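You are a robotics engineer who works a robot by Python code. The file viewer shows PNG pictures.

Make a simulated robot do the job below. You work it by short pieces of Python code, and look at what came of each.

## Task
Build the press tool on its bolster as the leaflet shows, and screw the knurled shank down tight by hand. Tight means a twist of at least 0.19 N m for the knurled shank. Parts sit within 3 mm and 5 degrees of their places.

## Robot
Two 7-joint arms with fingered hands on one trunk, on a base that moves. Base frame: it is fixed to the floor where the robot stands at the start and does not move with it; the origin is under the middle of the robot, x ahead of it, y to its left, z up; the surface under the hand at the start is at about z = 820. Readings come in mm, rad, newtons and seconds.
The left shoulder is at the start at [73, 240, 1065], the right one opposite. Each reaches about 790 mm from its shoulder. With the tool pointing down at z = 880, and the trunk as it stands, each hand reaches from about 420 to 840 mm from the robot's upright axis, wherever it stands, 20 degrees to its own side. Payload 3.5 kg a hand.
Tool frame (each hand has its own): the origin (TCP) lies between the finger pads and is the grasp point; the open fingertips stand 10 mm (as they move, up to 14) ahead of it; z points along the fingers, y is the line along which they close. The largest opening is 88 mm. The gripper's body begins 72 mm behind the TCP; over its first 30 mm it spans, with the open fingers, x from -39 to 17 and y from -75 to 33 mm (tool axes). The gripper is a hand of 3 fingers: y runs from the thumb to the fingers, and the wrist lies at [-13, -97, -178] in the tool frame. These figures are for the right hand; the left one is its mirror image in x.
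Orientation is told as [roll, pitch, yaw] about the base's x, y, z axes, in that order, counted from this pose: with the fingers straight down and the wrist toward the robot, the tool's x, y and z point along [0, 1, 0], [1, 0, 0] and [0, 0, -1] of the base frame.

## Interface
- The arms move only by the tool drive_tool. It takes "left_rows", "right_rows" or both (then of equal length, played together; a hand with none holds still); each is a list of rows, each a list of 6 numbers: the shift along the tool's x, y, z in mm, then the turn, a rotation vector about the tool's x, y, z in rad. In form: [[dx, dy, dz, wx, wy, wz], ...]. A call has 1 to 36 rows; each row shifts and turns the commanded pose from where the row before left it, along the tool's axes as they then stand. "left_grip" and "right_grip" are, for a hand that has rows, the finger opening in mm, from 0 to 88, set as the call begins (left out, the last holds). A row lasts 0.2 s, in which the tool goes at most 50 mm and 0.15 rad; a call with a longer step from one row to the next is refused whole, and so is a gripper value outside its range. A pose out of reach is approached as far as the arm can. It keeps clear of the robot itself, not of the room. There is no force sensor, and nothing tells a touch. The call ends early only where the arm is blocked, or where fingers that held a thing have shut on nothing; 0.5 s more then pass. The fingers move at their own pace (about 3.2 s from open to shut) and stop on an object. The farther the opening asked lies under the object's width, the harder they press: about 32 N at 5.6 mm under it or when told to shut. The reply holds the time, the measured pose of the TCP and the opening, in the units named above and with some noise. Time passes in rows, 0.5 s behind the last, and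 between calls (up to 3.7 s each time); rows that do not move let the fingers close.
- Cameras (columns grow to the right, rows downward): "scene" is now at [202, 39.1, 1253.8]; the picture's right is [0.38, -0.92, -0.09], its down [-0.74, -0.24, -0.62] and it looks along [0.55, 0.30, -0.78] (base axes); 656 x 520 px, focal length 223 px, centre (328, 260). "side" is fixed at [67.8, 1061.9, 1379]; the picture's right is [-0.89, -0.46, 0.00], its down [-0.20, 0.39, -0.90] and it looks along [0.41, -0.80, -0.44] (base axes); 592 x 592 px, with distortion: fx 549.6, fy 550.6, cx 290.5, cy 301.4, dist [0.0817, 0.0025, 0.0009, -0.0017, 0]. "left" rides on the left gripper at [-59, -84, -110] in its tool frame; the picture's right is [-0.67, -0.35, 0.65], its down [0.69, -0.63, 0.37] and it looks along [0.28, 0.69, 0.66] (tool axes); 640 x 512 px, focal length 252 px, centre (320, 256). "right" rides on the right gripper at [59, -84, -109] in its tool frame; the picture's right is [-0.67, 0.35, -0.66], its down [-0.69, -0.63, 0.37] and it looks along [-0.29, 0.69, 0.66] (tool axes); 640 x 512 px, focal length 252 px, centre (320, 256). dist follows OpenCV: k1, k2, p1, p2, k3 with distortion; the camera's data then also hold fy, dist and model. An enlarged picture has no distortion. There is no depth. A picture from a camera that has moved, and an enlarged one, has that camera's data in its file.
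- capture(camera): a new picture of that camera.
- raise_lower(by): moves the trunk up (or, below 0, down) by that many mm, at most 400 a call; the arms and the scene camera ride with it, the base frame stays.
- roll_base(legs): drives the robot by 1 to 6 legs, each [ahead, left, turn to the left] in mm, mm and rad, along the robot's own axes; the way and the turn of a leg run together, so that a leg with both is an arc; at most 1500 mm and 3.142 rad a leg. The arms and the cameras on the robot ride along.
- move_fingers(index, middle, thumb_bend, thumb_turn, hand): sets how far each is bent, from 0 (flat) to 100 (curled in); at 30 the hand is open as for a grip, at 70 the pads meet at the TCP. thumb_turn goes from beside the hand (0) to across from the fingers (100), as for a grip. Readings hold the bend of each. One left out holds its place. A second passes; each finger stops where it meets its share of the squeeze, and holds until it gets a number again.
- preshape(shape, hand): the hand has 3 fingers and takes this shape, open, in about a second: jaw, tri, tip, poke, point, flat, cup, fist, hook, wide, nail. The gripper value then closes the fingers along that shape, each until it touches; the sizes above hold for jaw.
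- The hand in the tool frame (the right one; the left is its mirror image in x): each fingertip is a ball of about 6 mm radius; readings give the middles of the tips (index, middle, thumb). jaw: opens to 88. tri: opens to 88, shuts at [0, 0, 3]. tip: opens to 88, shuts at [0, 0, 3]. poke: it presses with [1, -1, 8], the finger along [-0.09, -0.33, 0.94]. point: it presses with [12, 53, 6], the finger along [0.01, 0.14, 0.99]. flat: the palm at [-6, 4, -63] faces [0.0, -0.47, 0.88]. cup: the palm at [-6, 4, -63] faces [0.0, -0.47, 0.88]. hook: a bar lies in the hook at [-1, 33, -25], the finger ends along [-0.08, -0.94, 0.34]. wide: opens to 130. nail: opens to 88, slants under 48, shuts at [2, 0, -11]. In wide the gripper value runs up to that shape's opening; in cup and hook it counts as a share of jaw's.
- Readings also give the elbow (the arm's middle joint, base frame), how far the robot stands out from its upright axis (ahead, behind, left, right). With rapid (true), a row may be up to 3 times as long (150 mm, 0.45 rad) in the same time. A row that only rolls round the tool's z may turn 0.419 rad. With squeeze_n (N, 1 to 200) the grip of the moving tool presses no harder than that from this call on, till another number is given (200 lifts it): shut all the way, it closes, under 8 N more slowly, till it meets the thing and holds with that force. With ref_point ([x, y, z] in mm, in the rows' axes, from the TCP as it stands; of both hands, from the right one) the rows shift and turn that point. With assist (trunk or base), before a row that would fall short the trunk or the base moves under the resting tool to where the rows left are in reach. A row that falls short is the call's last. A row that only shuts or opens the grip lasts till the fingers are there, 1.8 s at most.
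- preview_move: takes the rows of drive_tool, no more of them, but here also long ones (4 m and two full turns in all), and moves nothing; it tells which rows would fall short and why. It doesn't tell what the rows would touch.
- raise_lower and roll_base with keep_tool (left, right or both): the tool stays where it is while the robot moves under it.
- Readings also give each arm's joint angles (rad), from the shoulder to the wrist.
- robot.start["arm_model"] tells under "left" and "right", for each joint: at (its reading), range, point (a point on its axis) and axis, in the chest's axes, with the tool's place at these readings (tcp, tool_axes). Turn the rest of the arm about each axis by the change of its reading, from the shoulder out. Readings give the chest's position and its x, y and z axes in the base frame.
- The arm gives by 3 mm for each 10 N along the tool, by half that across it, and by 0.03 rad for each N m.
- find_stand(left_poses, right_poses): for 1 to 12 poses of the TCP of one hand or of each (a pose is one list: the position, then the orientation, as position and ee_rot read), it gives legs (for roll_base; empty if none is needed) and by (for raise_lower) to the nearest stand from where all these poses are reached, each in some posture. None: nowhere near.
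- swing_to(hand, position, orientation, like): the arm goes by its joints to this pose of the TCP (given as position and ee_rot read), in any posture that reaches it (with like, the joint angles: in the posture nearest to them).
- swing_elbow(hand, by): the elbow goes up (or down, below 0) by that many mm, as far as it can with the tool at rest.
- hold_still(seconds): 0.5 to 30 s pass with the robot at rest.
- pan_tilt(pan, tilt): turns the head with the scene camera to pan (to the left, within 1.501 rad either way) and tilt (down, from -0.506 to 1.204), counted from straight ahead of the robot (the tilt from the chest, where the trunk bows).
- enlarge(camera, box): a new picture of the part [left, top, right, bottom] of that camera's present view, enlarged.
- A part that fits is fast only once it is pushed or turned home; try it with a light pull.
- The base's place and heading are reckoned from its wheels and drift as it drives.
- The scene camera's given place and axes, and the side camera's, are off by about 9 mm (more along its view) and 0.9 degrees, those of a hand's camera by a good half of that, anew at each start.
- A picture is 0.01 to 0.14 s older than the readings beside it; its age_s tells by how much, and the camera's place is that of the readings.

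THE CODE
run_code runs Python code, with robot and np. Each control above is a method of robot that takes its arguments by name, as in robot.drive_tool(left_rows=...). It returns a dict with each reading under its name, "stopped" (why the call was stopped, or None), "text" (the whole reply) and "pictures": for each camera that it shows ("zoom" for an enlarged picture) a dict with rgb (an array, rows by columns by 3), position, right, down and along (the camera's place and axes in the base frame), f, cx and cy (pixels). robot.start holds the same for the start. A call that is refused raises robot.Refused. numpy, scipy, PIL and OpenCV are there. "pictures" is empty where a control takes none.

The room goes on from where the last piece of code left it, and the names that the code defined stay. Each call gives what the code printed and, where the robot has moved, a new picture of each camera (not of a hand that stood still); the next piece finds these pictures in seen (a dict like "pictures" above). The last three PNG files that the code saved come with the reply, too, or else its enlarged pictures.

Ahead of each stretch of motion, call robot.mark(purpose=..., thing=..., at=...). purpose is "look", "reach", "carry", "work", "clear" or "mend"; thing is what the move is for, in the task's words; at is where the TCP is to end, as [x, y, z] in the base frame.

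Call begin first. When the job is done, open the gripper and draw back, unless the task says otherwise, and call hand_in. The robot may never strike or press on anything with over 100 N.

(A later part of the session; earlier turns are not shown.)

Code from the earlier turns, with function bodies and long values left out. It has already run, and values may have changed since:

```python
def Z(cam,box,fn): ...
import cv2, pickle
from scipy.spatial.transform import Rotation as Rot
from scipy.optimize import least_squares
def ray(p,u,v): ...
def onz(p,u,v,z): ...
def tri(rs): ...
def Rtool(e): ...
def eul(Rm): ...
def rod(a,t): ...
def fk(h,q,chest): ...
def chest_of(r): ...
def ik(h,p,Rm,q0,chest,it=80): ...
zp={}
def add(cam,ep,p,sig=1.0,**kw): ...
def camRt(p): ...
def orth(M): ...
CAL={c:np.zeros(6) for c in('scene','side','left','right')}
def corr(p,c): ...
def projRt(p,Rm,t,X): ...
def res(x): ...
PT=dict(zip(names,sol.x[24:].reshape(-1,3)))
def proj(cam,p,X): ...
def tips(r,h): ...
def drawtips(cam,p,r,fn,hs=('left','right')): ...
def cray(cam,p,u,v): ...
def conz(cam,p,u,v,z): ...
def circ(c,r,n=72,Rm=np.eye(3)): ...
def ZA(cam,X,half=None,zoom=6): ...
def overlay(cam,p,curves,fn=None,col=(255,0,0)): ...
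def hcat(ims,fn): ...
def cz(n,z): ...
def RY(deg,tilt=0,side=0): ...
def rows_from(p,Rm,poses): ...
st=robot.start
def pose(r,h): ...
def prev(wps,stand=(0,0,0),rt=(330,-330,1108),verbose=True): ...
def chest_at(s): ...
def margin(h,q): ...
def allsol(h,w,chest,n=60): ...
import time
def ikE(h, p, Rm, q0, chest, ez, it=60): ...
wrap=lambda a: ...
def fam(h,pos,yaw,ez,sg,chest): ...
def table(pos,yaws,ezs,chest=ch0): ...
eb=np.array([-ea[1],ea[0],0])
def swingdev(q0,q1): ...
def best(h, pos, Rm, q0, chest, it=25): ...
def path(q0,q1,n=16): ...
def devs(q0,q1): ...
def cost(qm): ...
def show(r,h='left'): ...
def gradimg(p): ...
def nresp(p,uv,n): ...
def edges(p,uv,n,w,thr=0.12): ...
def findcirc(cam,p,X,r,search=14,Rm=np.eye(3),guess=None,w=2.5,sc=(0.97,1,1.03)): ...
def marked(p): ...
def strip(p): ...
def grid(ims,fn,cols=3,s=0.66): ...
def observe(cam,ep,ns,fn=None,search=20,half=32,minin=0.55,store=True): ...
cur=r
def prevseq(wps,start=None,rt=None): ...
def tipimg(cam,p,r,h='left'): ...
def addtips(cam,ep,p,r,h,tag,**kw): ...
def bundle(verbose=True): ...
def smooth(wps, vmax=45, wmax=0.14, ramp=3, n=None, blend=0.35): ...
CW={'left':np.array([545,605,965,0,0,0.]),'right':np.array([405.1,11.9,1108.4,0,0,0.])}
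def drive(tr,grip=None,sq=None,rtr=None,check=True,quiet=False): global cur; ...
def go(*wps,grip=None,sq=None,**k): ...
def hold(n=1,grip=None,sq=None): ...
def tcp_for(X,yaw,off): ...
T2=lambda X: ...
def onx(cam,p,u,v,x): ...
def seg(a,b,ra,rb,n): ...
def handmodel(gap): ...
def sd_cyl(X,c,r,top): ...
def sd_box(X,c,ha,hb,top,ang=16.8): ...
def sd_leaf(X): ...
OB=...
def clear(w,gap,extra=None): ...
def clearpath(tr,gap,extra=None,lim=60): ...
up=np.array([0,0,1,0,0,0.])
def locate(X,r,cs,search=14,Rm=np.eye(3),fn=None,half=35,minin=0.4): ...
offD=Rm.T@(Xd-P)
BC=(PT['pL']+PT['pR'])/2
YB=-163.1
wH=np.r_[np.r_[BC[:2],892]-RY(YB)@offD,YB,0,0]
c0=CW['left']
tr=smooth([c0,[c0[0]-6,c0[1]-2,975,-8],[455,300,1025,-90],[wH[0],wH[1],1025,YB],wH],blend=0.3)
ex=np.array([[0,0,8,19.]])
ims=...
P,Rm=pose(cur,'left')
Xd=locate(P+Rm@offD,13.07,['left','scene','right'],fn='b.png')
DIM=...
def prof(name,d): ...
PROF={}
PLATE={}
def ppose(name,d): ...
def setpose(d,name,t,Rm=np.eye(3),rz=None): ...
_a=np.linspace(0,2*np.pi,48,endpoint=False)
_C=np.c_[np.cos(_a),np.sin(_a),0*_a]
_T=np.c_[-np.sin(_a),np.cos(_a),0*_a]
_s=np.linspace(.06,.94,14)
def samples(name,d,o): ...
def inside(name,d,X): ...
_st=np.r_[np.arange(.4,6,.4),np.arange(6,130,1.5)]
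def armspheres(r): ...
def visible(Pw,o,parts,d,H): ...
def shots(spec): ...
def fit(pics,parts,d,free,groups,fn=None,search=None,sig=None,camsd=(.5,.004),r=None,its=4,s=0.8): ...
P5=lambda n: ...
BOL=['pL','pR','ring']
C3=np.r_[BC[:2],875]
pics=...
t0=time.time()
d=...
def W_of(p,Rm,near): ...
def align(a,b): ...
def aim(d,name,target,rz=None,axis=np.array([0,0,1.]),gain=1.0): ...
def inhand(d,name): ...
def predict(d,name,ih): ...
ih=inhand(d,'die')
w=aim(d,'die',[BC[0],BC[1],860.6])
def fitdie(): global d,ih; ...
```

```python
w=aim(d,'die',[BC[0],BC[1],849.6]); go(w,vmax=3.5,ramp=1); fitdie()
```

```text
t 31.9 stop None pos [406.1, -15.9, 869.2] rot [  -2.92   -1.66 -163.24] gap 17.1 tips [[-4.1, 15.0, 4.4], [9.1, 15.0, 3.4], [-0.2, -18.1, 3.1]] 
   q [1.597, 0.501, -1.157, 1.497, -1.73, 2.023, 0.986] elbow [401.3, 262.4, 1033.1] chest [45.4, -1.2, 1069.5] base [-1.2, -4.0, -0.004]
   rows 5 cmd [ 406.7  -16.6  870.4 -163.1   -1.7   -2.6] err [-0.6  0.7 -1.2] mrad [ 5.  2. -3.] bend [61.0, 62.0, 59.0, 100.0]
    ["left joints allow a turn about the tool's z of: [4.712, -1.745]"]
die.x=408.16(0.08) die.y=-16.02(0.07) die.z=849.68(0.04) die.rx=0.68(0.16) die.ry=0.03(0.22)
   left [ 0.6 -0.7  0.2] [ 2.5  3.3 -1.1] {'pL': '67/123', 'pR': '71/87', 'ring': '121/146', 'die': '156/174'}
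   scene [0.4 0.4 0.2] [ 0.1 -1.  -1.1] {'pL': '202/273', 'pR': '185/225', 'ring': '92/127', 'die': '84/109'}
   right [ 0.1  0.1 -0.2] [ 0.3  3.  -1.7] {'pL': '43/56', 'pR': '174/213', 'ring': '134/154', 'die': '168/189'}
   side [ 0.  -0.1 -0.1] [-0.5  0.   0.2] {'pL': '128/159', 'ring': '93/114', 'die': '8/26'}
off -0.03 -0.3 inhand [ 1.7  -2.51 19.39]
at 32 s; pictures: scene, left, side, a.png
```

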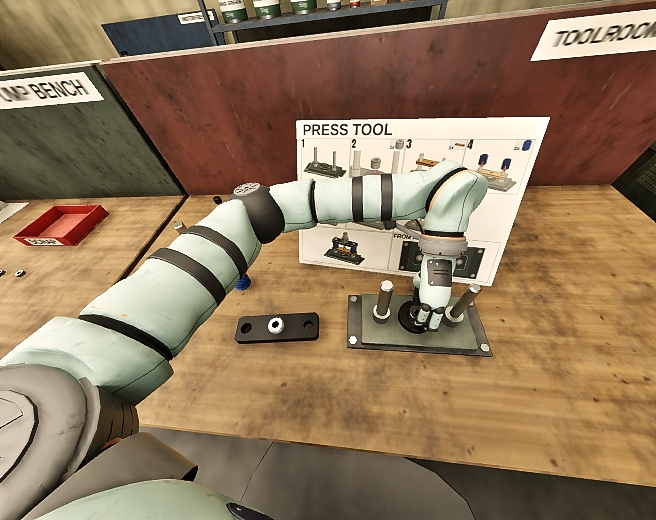

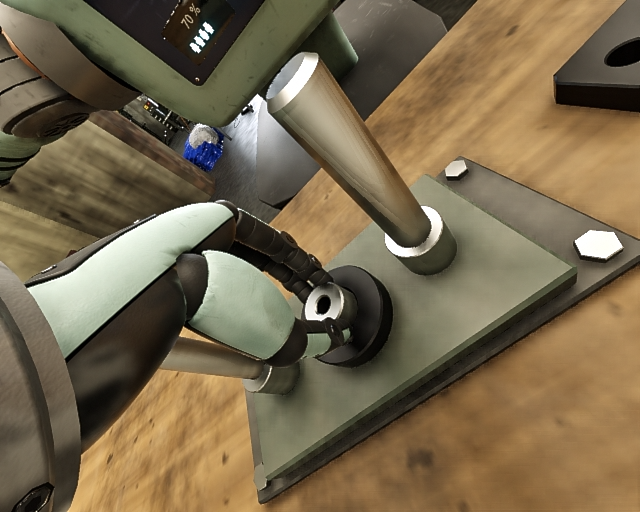

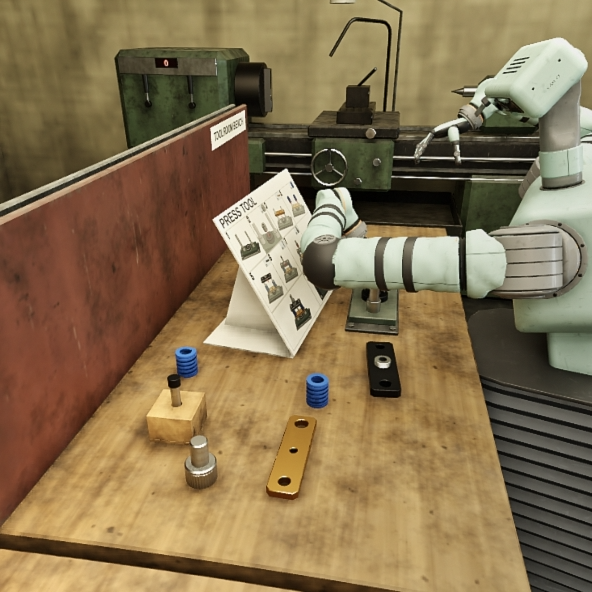

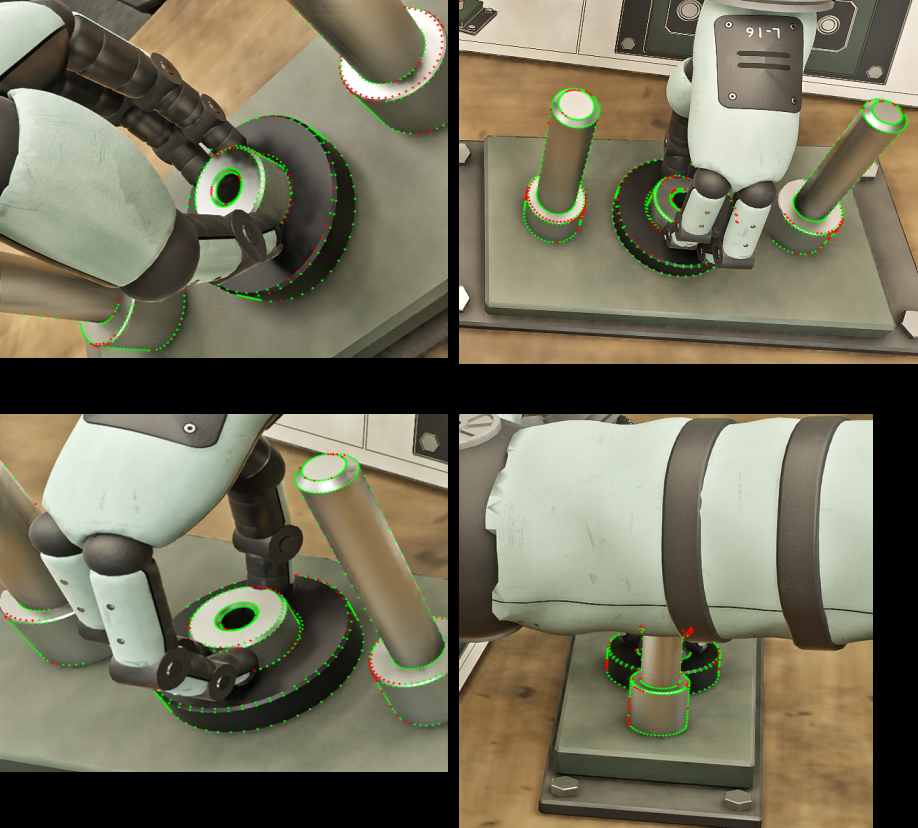

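```python
robot.mark(purpose='clear',thing='die button',at=CW['left'][:3].tolist())
hold(1,grip=36)
d['die.z']=846.5; d['die.rx']=d['die.ry']=0
pics=shots([('left',C3,55),('scene',C3+[0,0,15],5),('right',C3+[0,0,10],60),('side',C3,6)])
d=fit(pics,BOL+['die'],d,P5('die'),[BOL,['die']],'a.png',s=0.7,search=[2.5,3.5])
```

```text
t 33.2 stop None pos [406.2, -16.0, 869.5] rot [  -2.98   -1.55 -163.18] gap 34.8 tips [[-5.2, 24.6, 3.3], [9.3, 23.4, 3.3], [-0.1, -25.2, 2.6]] 
   q [1.599, 0.501, -1.157, 1.497, -1.73, 2.023, 0.986] elbow [401.3, 262.4, 1033.1] chest [45.4, -1.3, 1069.5] base [-1.2, -4.0, -0.004]
   rows 1 cmd [ 406.7  -16.6  870.4 -163.1   -1.7   -2.6] err [-0.5  0.6 -0.9] mrad [ 7. -0. -2.] bend [53.0, 53.0, 54.0, 100.0]
    ["left joints allow a turn about the tool's z of: [4.712, -1.745]"]
die.x=408.11(0.08) die.y=-15.69(0.08) die.z=844.94(0.04) die.rx=0.08(0.18) die.ry=0.26(0.21)
   left [ 0.6 -0.5  0.3] [ 3.5  2.2 -1.8] {'pL': '68/125', 'pR': '64/73', 'ring': '102/130', 'die': '172/191'}
   scene [0.4 0.3 0.2] [-0.3 -0.9 -1. ] {'pL': '198/273', 'pR': '178/222', 'ring': '93/121', 'die': '94/124'}
   right [ 0.1  0.1 -0.1] [-0.3  3.2 -1.2] {'pL': '38/53', 'pR': '164/213', 'ring': '120/148', 'die': '189/208'}
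   side [ 0.  -0.  -0.1] [-0.4 -0.   0.6] {'pL': '133/159', 'pR': '0/7', 'ring': '85/118', 'die': '35/54'}
at 33 s; pictures: scene, left, side, a.png
```

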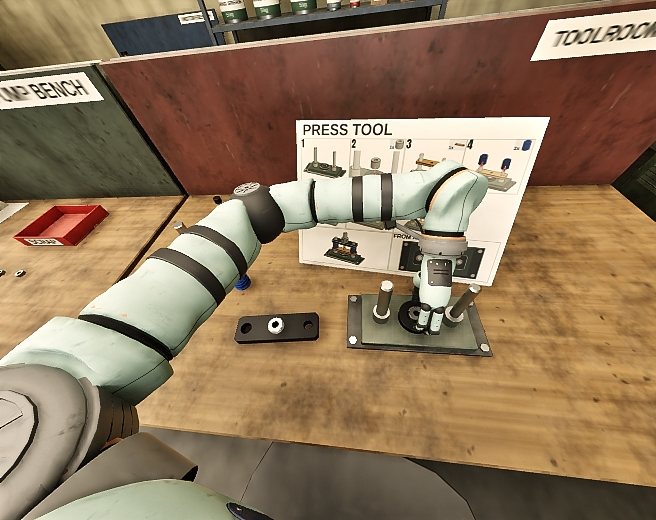

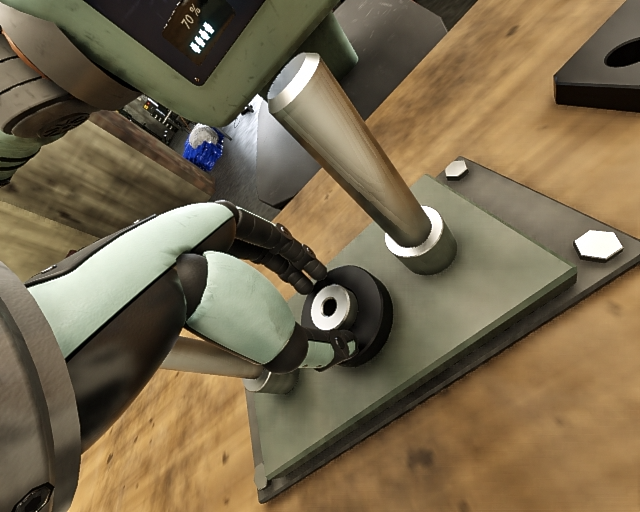

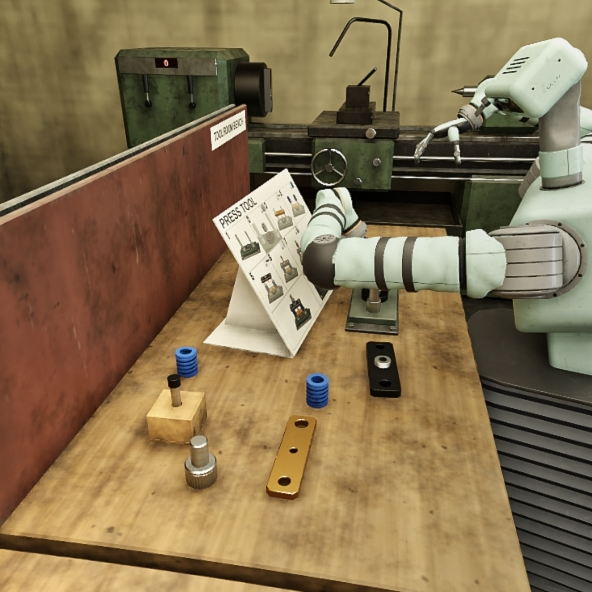

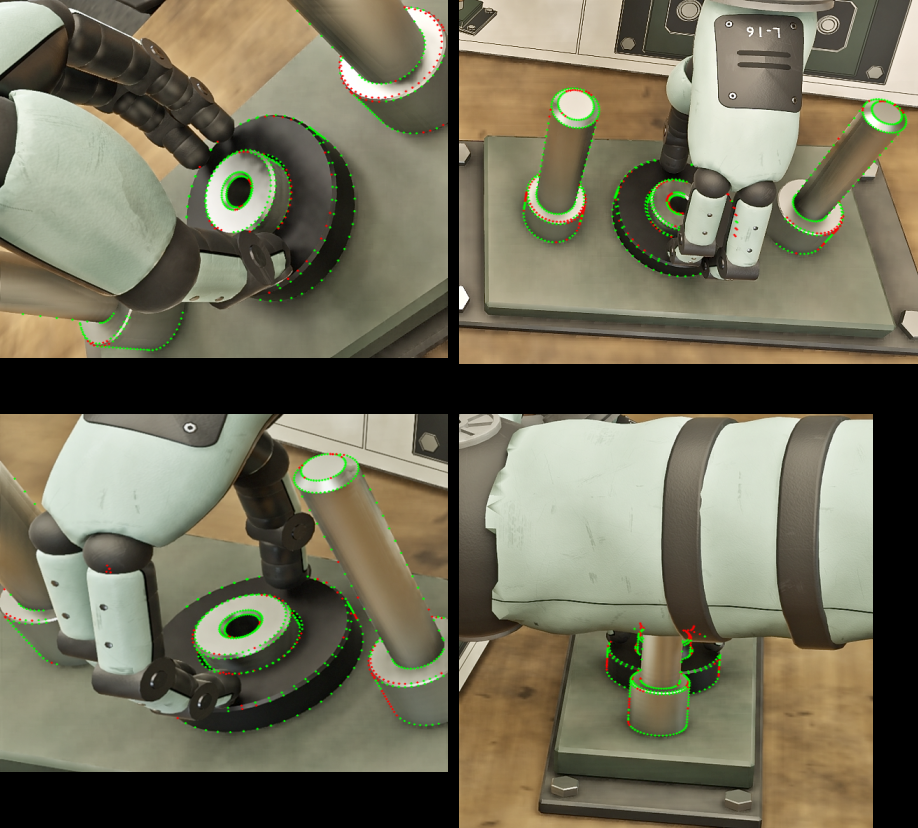

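```python
DIM.update(zb=845.0,rc=15.0,zc=869.9,cch=0.6); DIM.update({k:d[k] for k in P5('die')}); DIM['die.rz']=0
DIM.update(gL=81.8,gW=22.,gc=6.,gh=11.,ge=0.8,grL=10.5,grS=8.5,grM=5.6,ghc=0.8, kL=82.,kW=26.,kc=6.,kh=16.,ke=0.8,krL=10.5,krS=8.5,krM=7.8,khc=0.8)
PLATE['gold']=lambda d:dict(L=d['gL'],W=d['gW'],c=d['gc'],h=d['gh'],e=d['ge'],holes=[(62,d['grL'],d['ghc']),(-62,d['grS'],d['ghc']),(0,d['grM'],d['ghc'])])
PLATE['black']=lambda d:dict(L=d['kL'],W=d['kW'],c=d['kc'],h=d['kh'],e=d['ke'],holes=[(62,d['krL'],d['khc']),(-62,d['krS'],d['khc'])])
d=dict(DIM); setpose(d,'gold',cz('gM',822.2),rz=-75)
pics=shots([('side',PT['gM'],5)])+[zp['l2'],zp['s1']]; zp['l2']['cam']='left'; zp['s1']['cam']='scene'
d=fit(pics,['gold'],d,['gold.x','gold.y','gold.z','gold.rz','gL','gW','gc','gh','ge','grL','grS','grM','ghc'],[['gold']],'a.png',r=st,camsd=(.2,.001))
c0=CW['left']; G=[d['gold.x'],d['gold.y']]
def probe(w): return [list(np.array(w)+np.r_[0,0,0,a]) for a in([8,0,0],[-8,0,0],[0,8,0],[0,-8,0],[0,0,8],[0,0,-8],[0,0,0])]
for nm,yp,ym,ym2,yb in(('i',-165,-164,-254,-343),('ii',15,-74,-74,-163)):
    s1=[[c0[0],c0[1],1000,-163],[380,250,990,ym],G+[900,yp],G+[832,yp,0,0]]; s2=[G+[920,yp],[380,250,1000,ym2],[408,-16,1000,yb],[408,-16,972,yb,0,0]]
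    print(nm,prevseq(s1+s2+probe(s2[-1])+[[408,-16,880,yb,0,0]]+probe([408,-16,880,yb,0,0])),prevseq(s1+probe(s1[-1])),clearpath([s1[-2]+[0,0],s1[-1]],60))
```

```text
gold.x=350.89(0.35) gold.y=504.07(0.24) gold.z=821.43(0.41) gold.rz=-74.93(0.03) gL=81.99(0.05) gW=21.90(0.03) gc=5.96(0.09) gh=11.88(0.07) ge=0.81(0.03) grL=10.41(0.04) grS=8.39(0.04) grM=5.48(0.04) ghc=0.78(0.03)
   side [-0.  0.  0.] [-0.4  0.2  0.5] {'gold': '536/616'}
   left [ 0. -0. -0.] [-0.1  0.  -0.5] {'gold': '482/605'}
   scene [-0.  0. -0.] [ 0.1 -0.3 -0.5] {'gold': '483/616'}
i ['every row is in reach'] ['every row is in reach'] {'table': -0.7, 'shank': 45.4}
ii ['every row is in reach'] ['every row is in reach'] {'table': -0.7}
at 33 s; pictures: scene, side, a.png
```

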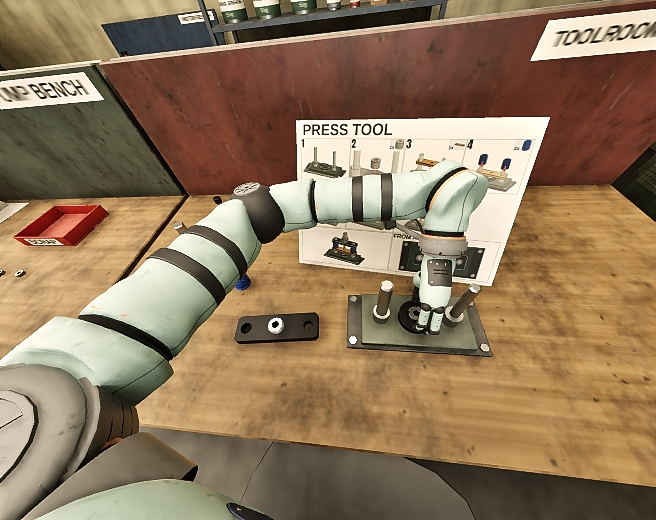

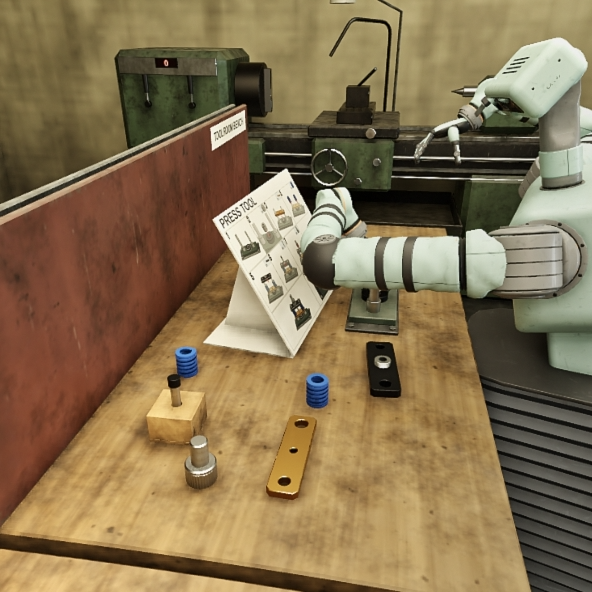

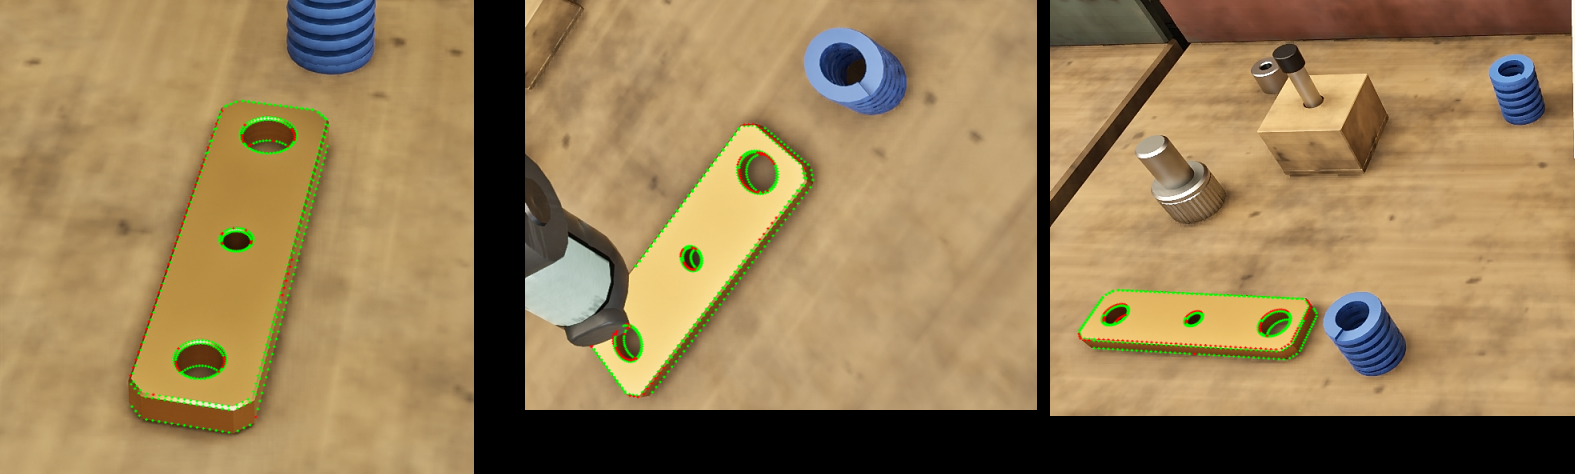

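```python
TZ=821.3
DIM.update(gL=82.,gW=21.95,gc=6.,gh=12.,ge=.8,grL=10.4,grS=8.4,grM=5.5,ghc=.8); dG=dict(d); dG.update(DIM)
yg=dG['gold.rz']+90; g=tcp_for([G[0],G[1],0],yg,[1.0,0,0])
tr=smooth([c0,[c0[0],c0[1],1015,-163],[430,270,1000,-75],[g[0]+5,g[1]-10,925,yg-4],[g[0],g[1],858,yg]],blend=0.3)
print(len(tr),clearpath(tr,60)); assert min(clearpath(tr,60).values())>10
robot.mark(purpose='reach',thing='gold stripper plate',at=[g[0],g[1],832])
drive(tr,grip=60)
def fitgold_table():
    global dG
    X=np.array([dG['gold.x'],dG['gold.y'],830]); pics=shots([('left',X,105),('side',X,4.5),('scene',X,6)])
    dG=fit(pics,['gold'],dG,['gold.x','gold.y','gold.z','gold.rz'],[['gold']],'a.png',camsd=(.3,.002)); print('in tool',inhand(dG,'gold')[0].round(1))
fitgold_table()
```

```text
29 {'table': 26.5, 'pL': 39.4, 'pR': 17.2}
t 39.9 stop None pos [350.9, 504.2, 857.4] rot [-0.23  0.17 15.07] gap 61.6 tips [[-5.2, 36.1, 2.9], [8.6, 35.4, 4.0], [-0.5, -37.0, 3.1]] 
   q [-0.337, 0.965, 0.799, 2.231, -2.587, 1.637, 3.016] elbow [-14.6, 497.3, 933.3] chest [43.4, -0.7, 1070.9] base [-1.2, -4.0, -0.004]
   rows 29 cmd [351.1 503.1 858.   15.1   0.    0. ] err [-0.2  1.1 -0.6] mrad [-5.  2.  0.] bend [43.0, 43.0, 42.0, 99.0]
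    ["left joints allow a turn about the tool's z of: [6.283, 0.0]"]
gold.x=351.07(0.33) gold.y=503.85(0.27) gold.z=821.45(0.34) gold.rz=-74.93(0.06)
   left [-0.1  0.   0.2] [ 0.4 -1.3 -1.6] {'gold': '343/433'}
   side [ 0. -0. -0.] [-0.1  0.2  1. ] {'gold': '493/615'}
   scene [ 0.1  0.1 -0.1] [ 0.3 -0.1  0. ] {'gold': '362/481'}
in tool [-0.2  0.2 36. ]
at 40 s; pictures: scene, left, side, a.png
```

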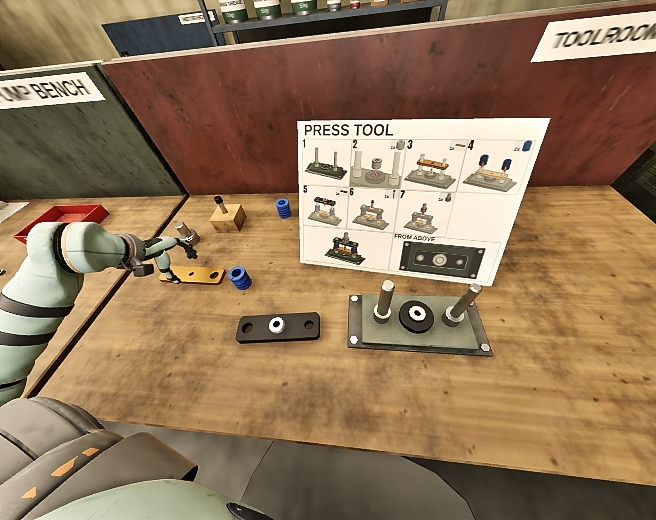

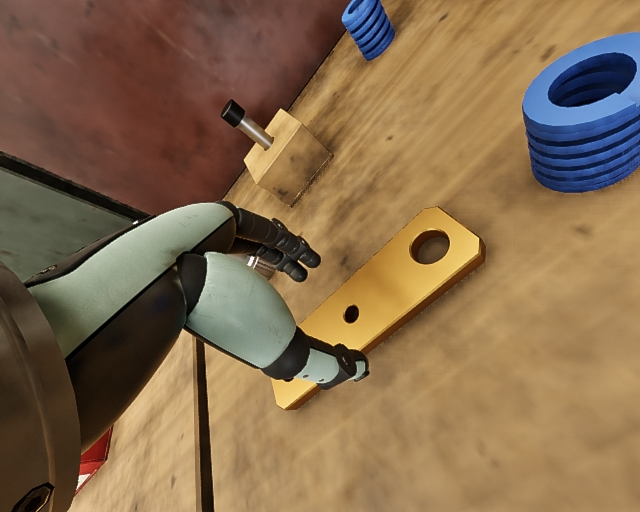

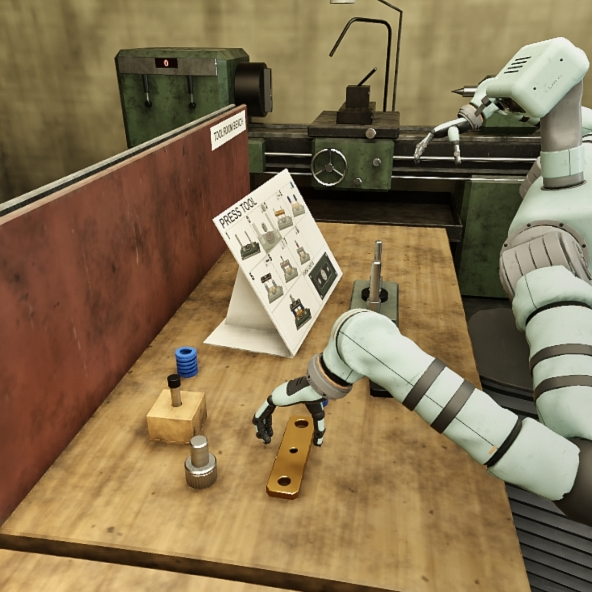

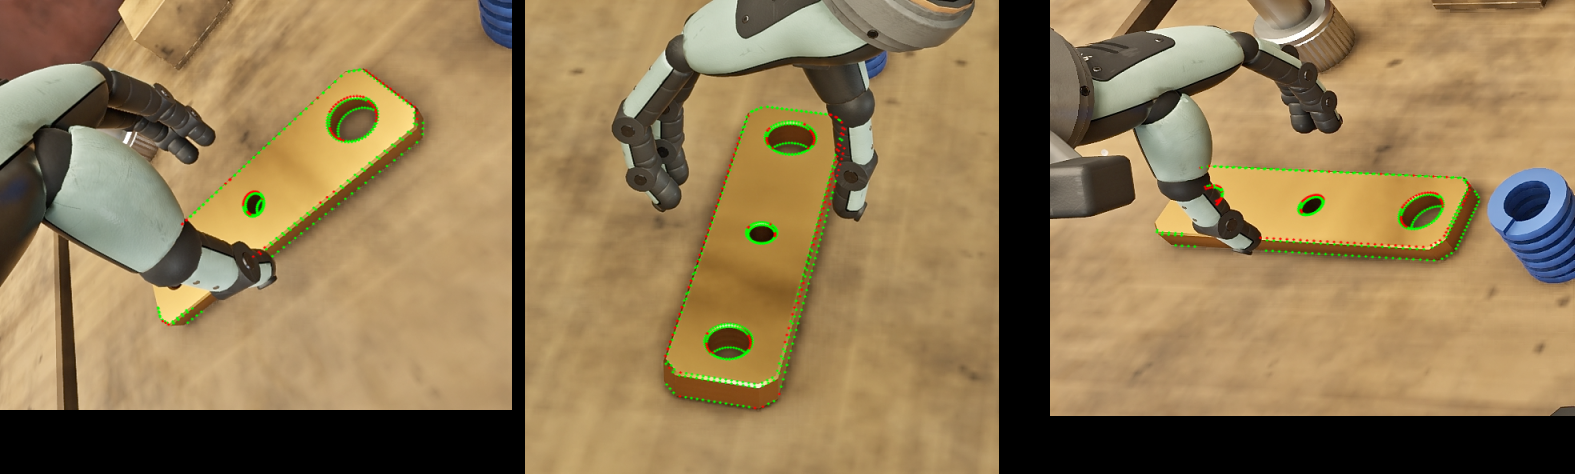

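```python
P,Rm=pose(cur,'left'); err=P-CW['left'][:3]
g=tcp_for([dG['gold.x'],dG['gold.y'],0],yg,[1.0,0,0])
go([g[0]-err[0]*.6,g[1]-err[1]*.6,831.6,yg],vmax=10,ramp=2)
hold(1,grip=0,sq=30)
print(tips(cur,'left'))
X=np.array([dG['gold.x'],dG['gold.y'],830]); pics=shots([('left',X,105),('side',X,4.5),('scene',X,6)])
P6=lambda n:P5(n)+[n+'.rz']
d=fit(pics,['gold'],dG,P6('gold'),[['gold']],'a.png',camsd=(.3,.002)); ih=inhand(d,'gold'); print(ih[0])
```

```text
t 41.4 stop None pos [351.1, 502.3, 830.9] rot [-0.23  0.17 15.07] gap 61.6 tips [[-5.2, 36.1, 2.9], [8.6, 35.4, 4.0], [-0.5, -37.0, 3.1]] 
   q [-0.332, 0.909, 0.735, 2.225, -2.63, 1.581, 3.012] elbow [-17.6, 486.0, 917.9] chest [43.4, -0.7, 1070.9] base [-1.2, -4.0, -0.004]
   rows 5 cmd [351.5 502.2 831.6  15.1   0.    0. ] err [-0.4  0.1 -0.7] mrad [-5.  2.  0.] bend [43.0, 43.0, 42.0, 99.0]
    ["left joints allow a turn about the tool's z of: [6.283, 0.0]"]
t 43.3 stop None pos [351.2, 502.1, 831.2] rot [-0.23  0.17 15.01] gap 33.0 tips [[-4.9, 24.9, 3.1], [9.0, 25.5, 2.7], [0.5, -24.1, 3.4]] 
   q [-0.332, 0.909, 0.737, 2.225, -2.628, 1.583, 3.012] elbow [-17.3, 487.3, 920.2] chest [43.6, -0.6, 1070.9] base [-1.2, -4.0, -0.004]
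   rows 1 cmd [351.5 502.2 831.6  15.1   0.    0. ] err [-0.3 -0.1 -0.4] mrad [-5.  2. -1.] bend [53.0, 53.0, 55.0, 100.0]
    ["left joints allow a turn about the tool's z of: [6.283, 0.0]"]
[[376.514 503.802 828.045]
 [373.493 517.385 828.388]
 [327.787 496.325 827.87 ]]
gold.x=349.73(0.36) gold.y=503.98(0.36) gold.z=821.45(0.34) gold.rx=-0.02(0.06) gold.ry=0.16(0.13) gold.rz=-74.73(0.06)
   left [ 0.  -0.2  0.1] [-1.3  0.  -0.4] {'gold': '370/473'}
   side [ 0.   0.  -0.1] [-0.4  0.8 -0. ] {'gold': '373/452'}
   scene [-0.   0.1 -0.1] [-1.1 -0.9  0.3] {'gold': '314/397'}
[ 2.241 -0.906  9.748]
at 43 s; pictures: scene, left, side, a.png
```

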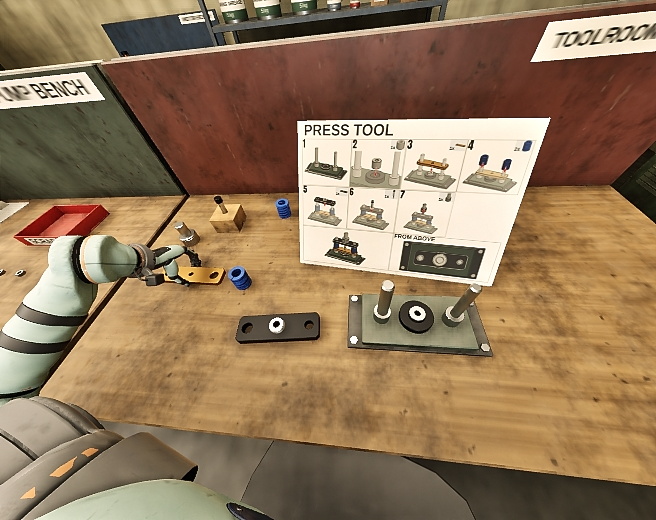

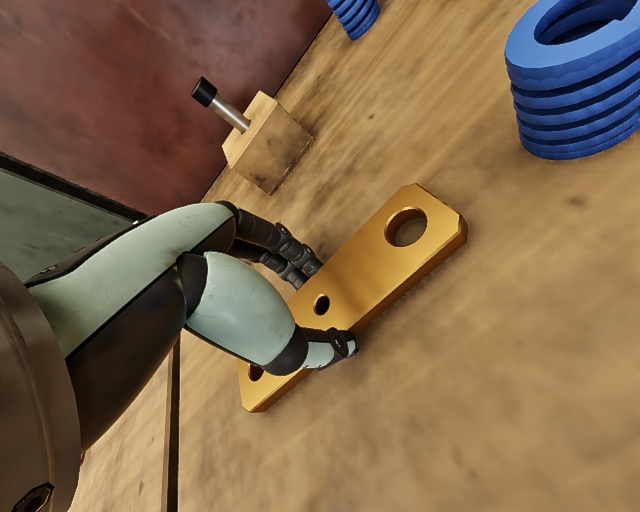

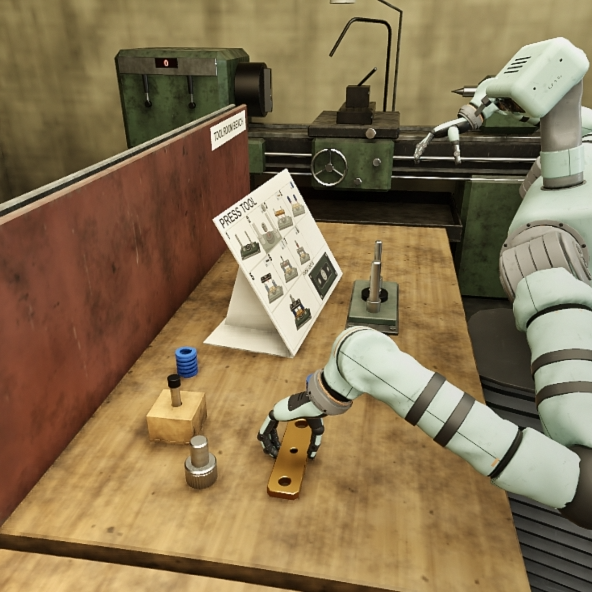

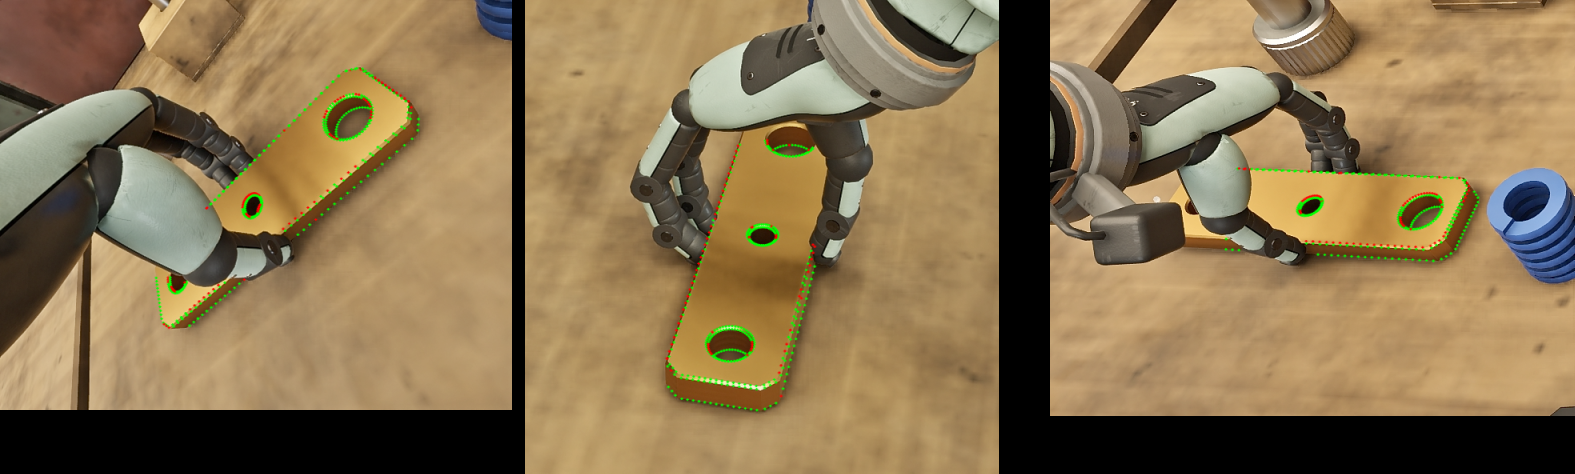

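```python
robot.mark(purpose='carry',thing='gold stripper plate',at=[BC[0],BC[1],880])
go(CW['left']+up*30,vmax=12,ramp=2)
d=predict(d,'gold',ih); X=ppose('gold',d)[0]+[0,0,8]; pics=shots([('left',X,105),('side',X,4.5),('scene',X,6)])
d=fit(pics,['gold'],d,P6('gold'),[['gold']],'b.png',camsd=(.3,.002)); ih=inhand(d,'gold'); print(ih[0])
assert abs(d['gold.rx'])<4 and abs(d['gold.ry'])<4 and abs(ih[0][2]-9.7)<2 and cur['left_finger_gap']>28
wH=aim(d,'gold',[BC[0],BC[1],972],rz=106.9); wH[3]=YB+(wH[3]-YB+180)%360-180; print(wH)
c0=CW['left']; exP=np.array([[x,y,4,9.] for x in np.linspace(-80,80,11) for y in(-18,0,18)])
tr=smooth([c0,[c0[0]+8,c0[1]-12,935,c0[3]-6],[430,270,1010,-75],np.r_[wH[:2],1015,wH[3:]],wH],blend=0.35,vmax=38,wmax=0.12)
print(len(tr),clearpath(tr,40,exP)); assert min(clearpath(tr,40,exP).values())>6
drive(tr)
CT=np.r_[BC[:2],960]
def fitplate(name,others,z=None,fn='a.png',extra=[]):
    global d,ih
    d=predict(d,name,ih); X=np.r_[BC[:2],d[name+'.z']]
    pics=shots([('left',X+eb*30,85),('scene',X+eb*30-[0,0,15],4.2),('scene',X-eb*40-[0,0,15],4.2),('right',X-[0,0,15],100)])
    g=[name]+(['boss'] if name=='black' else [])
    d=fit(pics,BOL+others+g,d,P6(name)+extra,[BOL+others,g],fn,s=0.9,search=[2.5,4]); ih=inhand(d,name)
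    t,Rp=ppose(name,d); print('holes off',[((t+Rp[:,0]*s*62)-ppose(n,d)[0]).round(2) for s,n in((1,'pL'),(-1,'pR'))],'inhand',ih[0].round(2))
fitplate('gold',['die'])
```

```text
t 44.5 stop None pos [352.6, 504.4, 859.7] rot [-0.29  0.17 15.07] gap 30.7 tips [[-5.7, 23.4, 4.0], [9.5, 24.8, 3.7], [-0.7, -26.2, 3.7]] 
   q [-0.328, 0.97, 0.806, 2.234, -2.588, 1.655, 3.014] elbow [-12.6, 499.0, 934.3] chest [44.5, 1.8, 1070.1] base [-1.2, -4.0, -0.004]
   rows 5 cmd [351.5 502.2 861.6  15.1   0.    0. ] err [ 1.1  2.2 -1.9] mrad [-6.  2.  0.] bend [53.0, 52.0, 55.0, 100.0]
    ["left joints allow a turn about the tool's z of: [6.283, 0.0]"]
gold.x=352.62(0.36) gold.y=503.51(0.36) gold.z=850.25(0.34) gold.rx=-2.17(0.06) gold.ry=-0.93(0.13) gold.rz=-76.30(0.06)
   left [-0.1  0.   0.1] [-2.  -0.1 -0.6] {'gold': '360/439'}
   side [-0.  0. -0.] [0.5 0.8 1. ] {'gold': '377/442'}
   scene [ 0.1  0.1 -0.1] [-0.2  0.1 -0.5] {'gold': '315/408'}
[-0.813 -0.181  9.459]
[ 409.06   -13.957  983.315 -161.723    0.335    2.333]
30 {'table': 37.9, 'leaf': 50.1, 'spr1': 28.6, 'pL': 7.7, 'pR': 12.9}
t 51.7 stop None pos [408.8, -13.9, 983.2] rot [   2.35    0.52 -161.69] gap 30.7 tips [[-5.7, 23.4, 4.0], [9.5, 24.8, 3.7], [-1.2, -25.9, 3.9]] 
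   q [1.737, 0.588, -0.993, 1.562, -1.66, 2.114, 1.054] elbow [406.4, 274.8, 1087.8] chest [46.1, -1.3, 1070.1] base [-1.2, -4.0, -0.004]
   rows 30 cmd [ 409.1  -14.   983.3 -161.7    0.3    2.3] err [-0.3  0.1 -0.1] mrad [ 1. -3.  1.] bend [53.0, 53.0, 55.0, 100.0]
    ["left joints allow a turn about the tool's z of: [4.712, -1.745]"]
gold.x=409.73(0.05) gold.y=-13.14(0.06) gold.z=972.42(0.07) gold.rx=-0.08(0.04) gold.ry=0.15(0.08) gold.rz=108.81(0.03)
   left [ 0.5  0.5 -0.9] [-0.5  3.2 -2.9] {'pL': '132/182', 'pR': '132/169', 'ring': '145/199', 'die': '174/220', 'gold': '391/466'}
   scene [ 0.7 -0.   0.1] [-1.  -1.9 -0.7] {'pL': '139/189', 'pR': '138/182', 'ring': '155/202', 'die': '157/210', 'gold': '350/423'}
   scene [ 0.7 -0.   0.1] [-1.  -1.9 -0.7] {'pL': '67/95', 'pR': '133/182', 'ring': '158/202', 'die': '145/210', 'gold': '352/408'}
   right [-0.3 -0.3 -0.6] [ 1.7  0.6 -1.7] {'pL': '152/185', 'pR': '178/222', 'ring': '161/203', 'die': '158/208', 'gold': '367/407'}
holes off [array([ -0.44,   1.95, 972.39]), array([  3.5 ,   3.21, 972.45])] inhand [-0.87 -1.02 10.76]
at 52 s; pictures: scene, left, side, b.png, a.png
```

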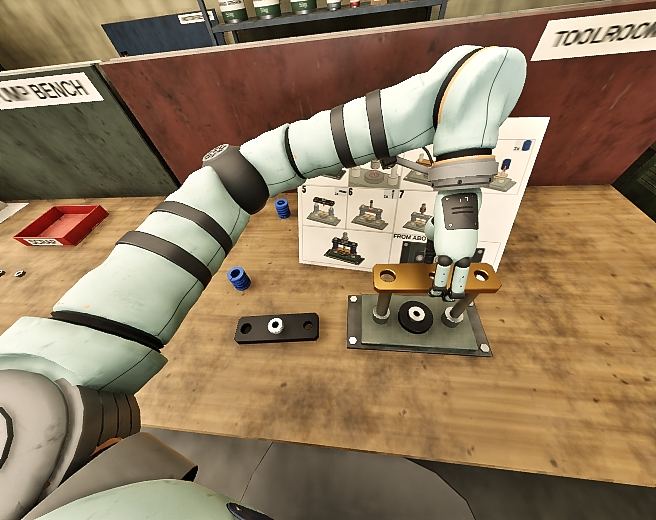

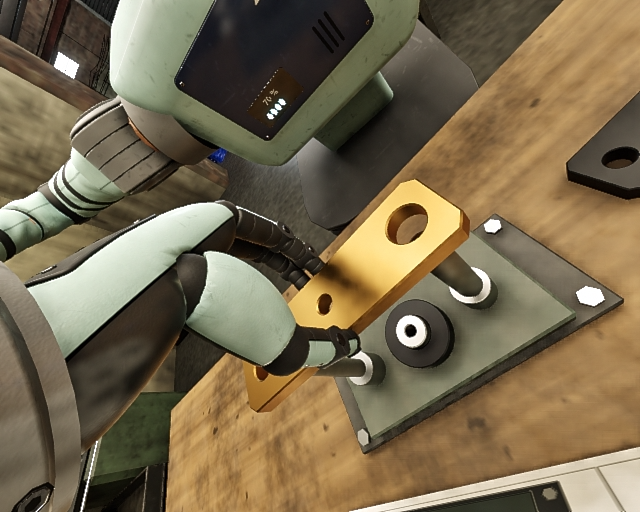

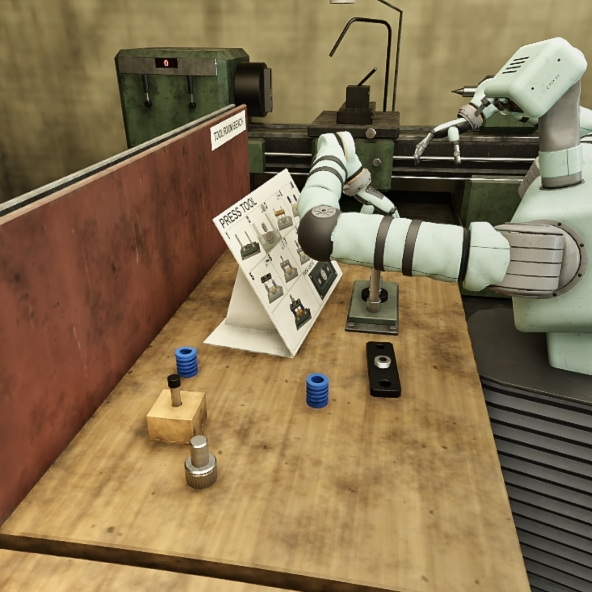

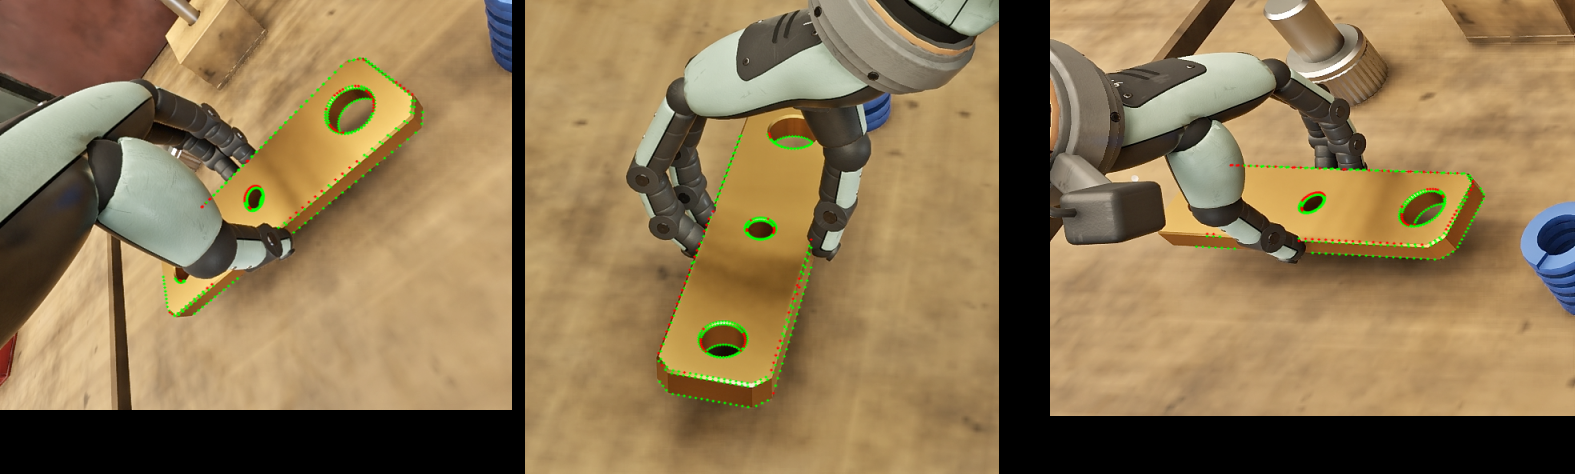

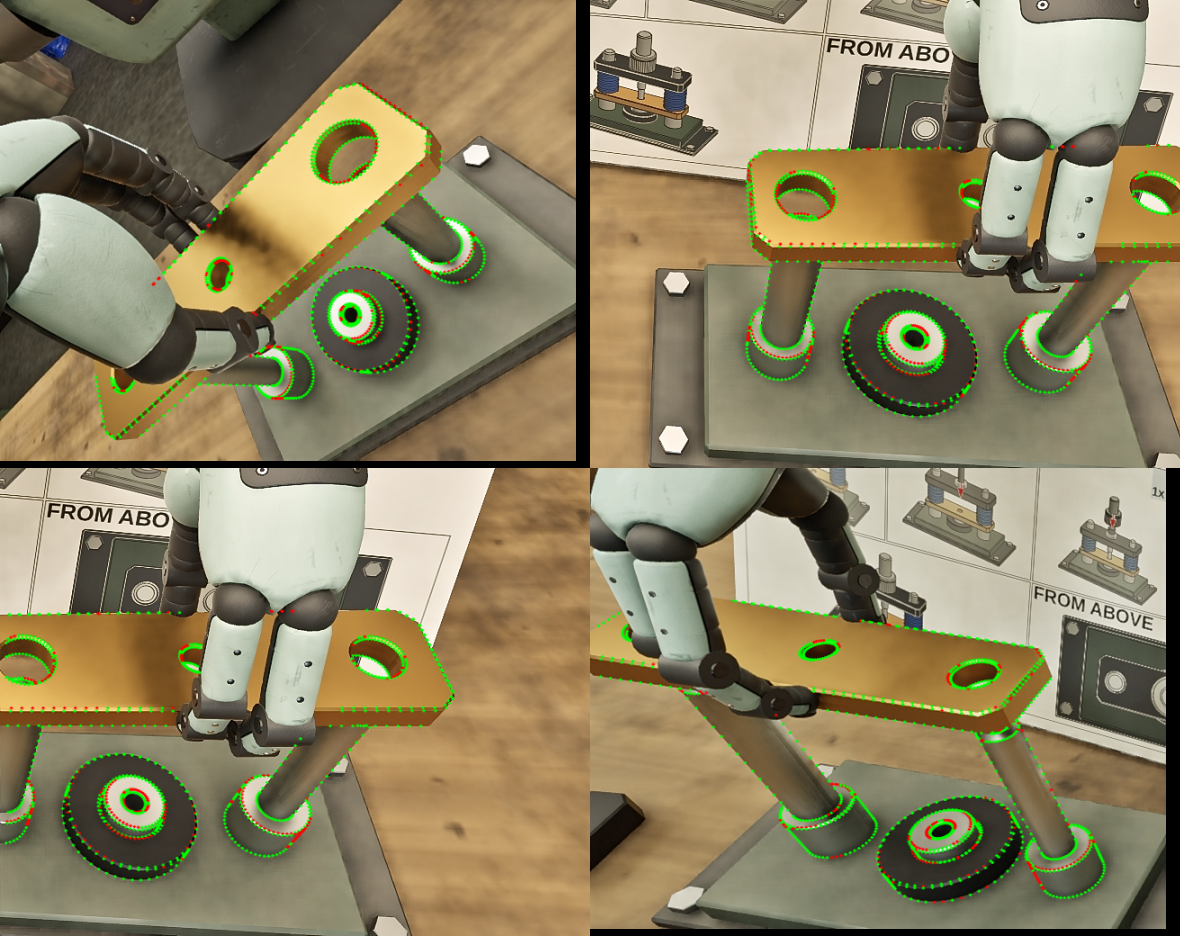

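```python
w=aim(d,'gold',[BC[0],BC[1],960.5],rz=106.9); go(w,vmax=5,ramp=1); fitplate('gold',['die'])
```

```text
t 53.0 stop None pos [408.0, -16.8, 972.0] rot [   2.18    0.29 -163.52] gap 30.7 tips [[-5.7, 23.4, 4.0], [9.5, 24.8, 3.7], [-1.2, -25.9, 3.9]] 
   q [1.709, 0.562, -0.991, 1.557, -1.7, 2.136, 1.014] elbow [402.5, 269.5, 1079.6] chest [46.0, -1.2, 1071.7] base [-1.2, -4.0, -0.004]
   rows 4 cmd [ 407.5  -16.5  971.4 -163.6    0.5    2.3] err [ 0.5 -0.3  0.6] mrad [1. 4. 2.] bend [53.0, 53.0, 55.0, 100.0]
    ["left joints allow a turn about the tool's z of: [4.712, -1.92]"]
gold.x=408.63(0.05) gold.y=-15.04(0.05) gold.z=960.87(0.06) gold.rx=0.09(0.04) gold.ry=0.35(0.08) gold.rz=106.91(0.03)
   left [ 0.7 -0.4 -0. ] [-0.4  1.1 -0.4] {'pL': '154/203', 'pR': '134/167', 'ring': '145/198', 'die': '174/219', 'gold': '379/459'}
   scene [1.  0.1 0.3] [-0.7 -2.  -0.6] {'pL': '141/205', 'pR': '141/194', 'ring': '156/202', 'die': '155/210', 'gold': '353/445'}
   scene [1.  0.1 0.3] [-0.7 -2.  -0.6] {'pL': '89/127', 'pR': '138/194', 'ring': '156/202', 'die': '154/210', 'gold': '369/457'}
   right [-0.3 -0.2 -0.4] [ 2.4  0.4 -1.4] {'pL': '149/170', 'pR': '144/180', 'ring': '158/203', 'die': '167/208', 'gold': '367/417'}
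holes off [array([  0.42,   0.68, 961.07]), array([  0.45,   0.69, 960.67])] inhand [-1.93 -1.05 11.07]
at 53 s; pictures: scene, left, side, a.png
```

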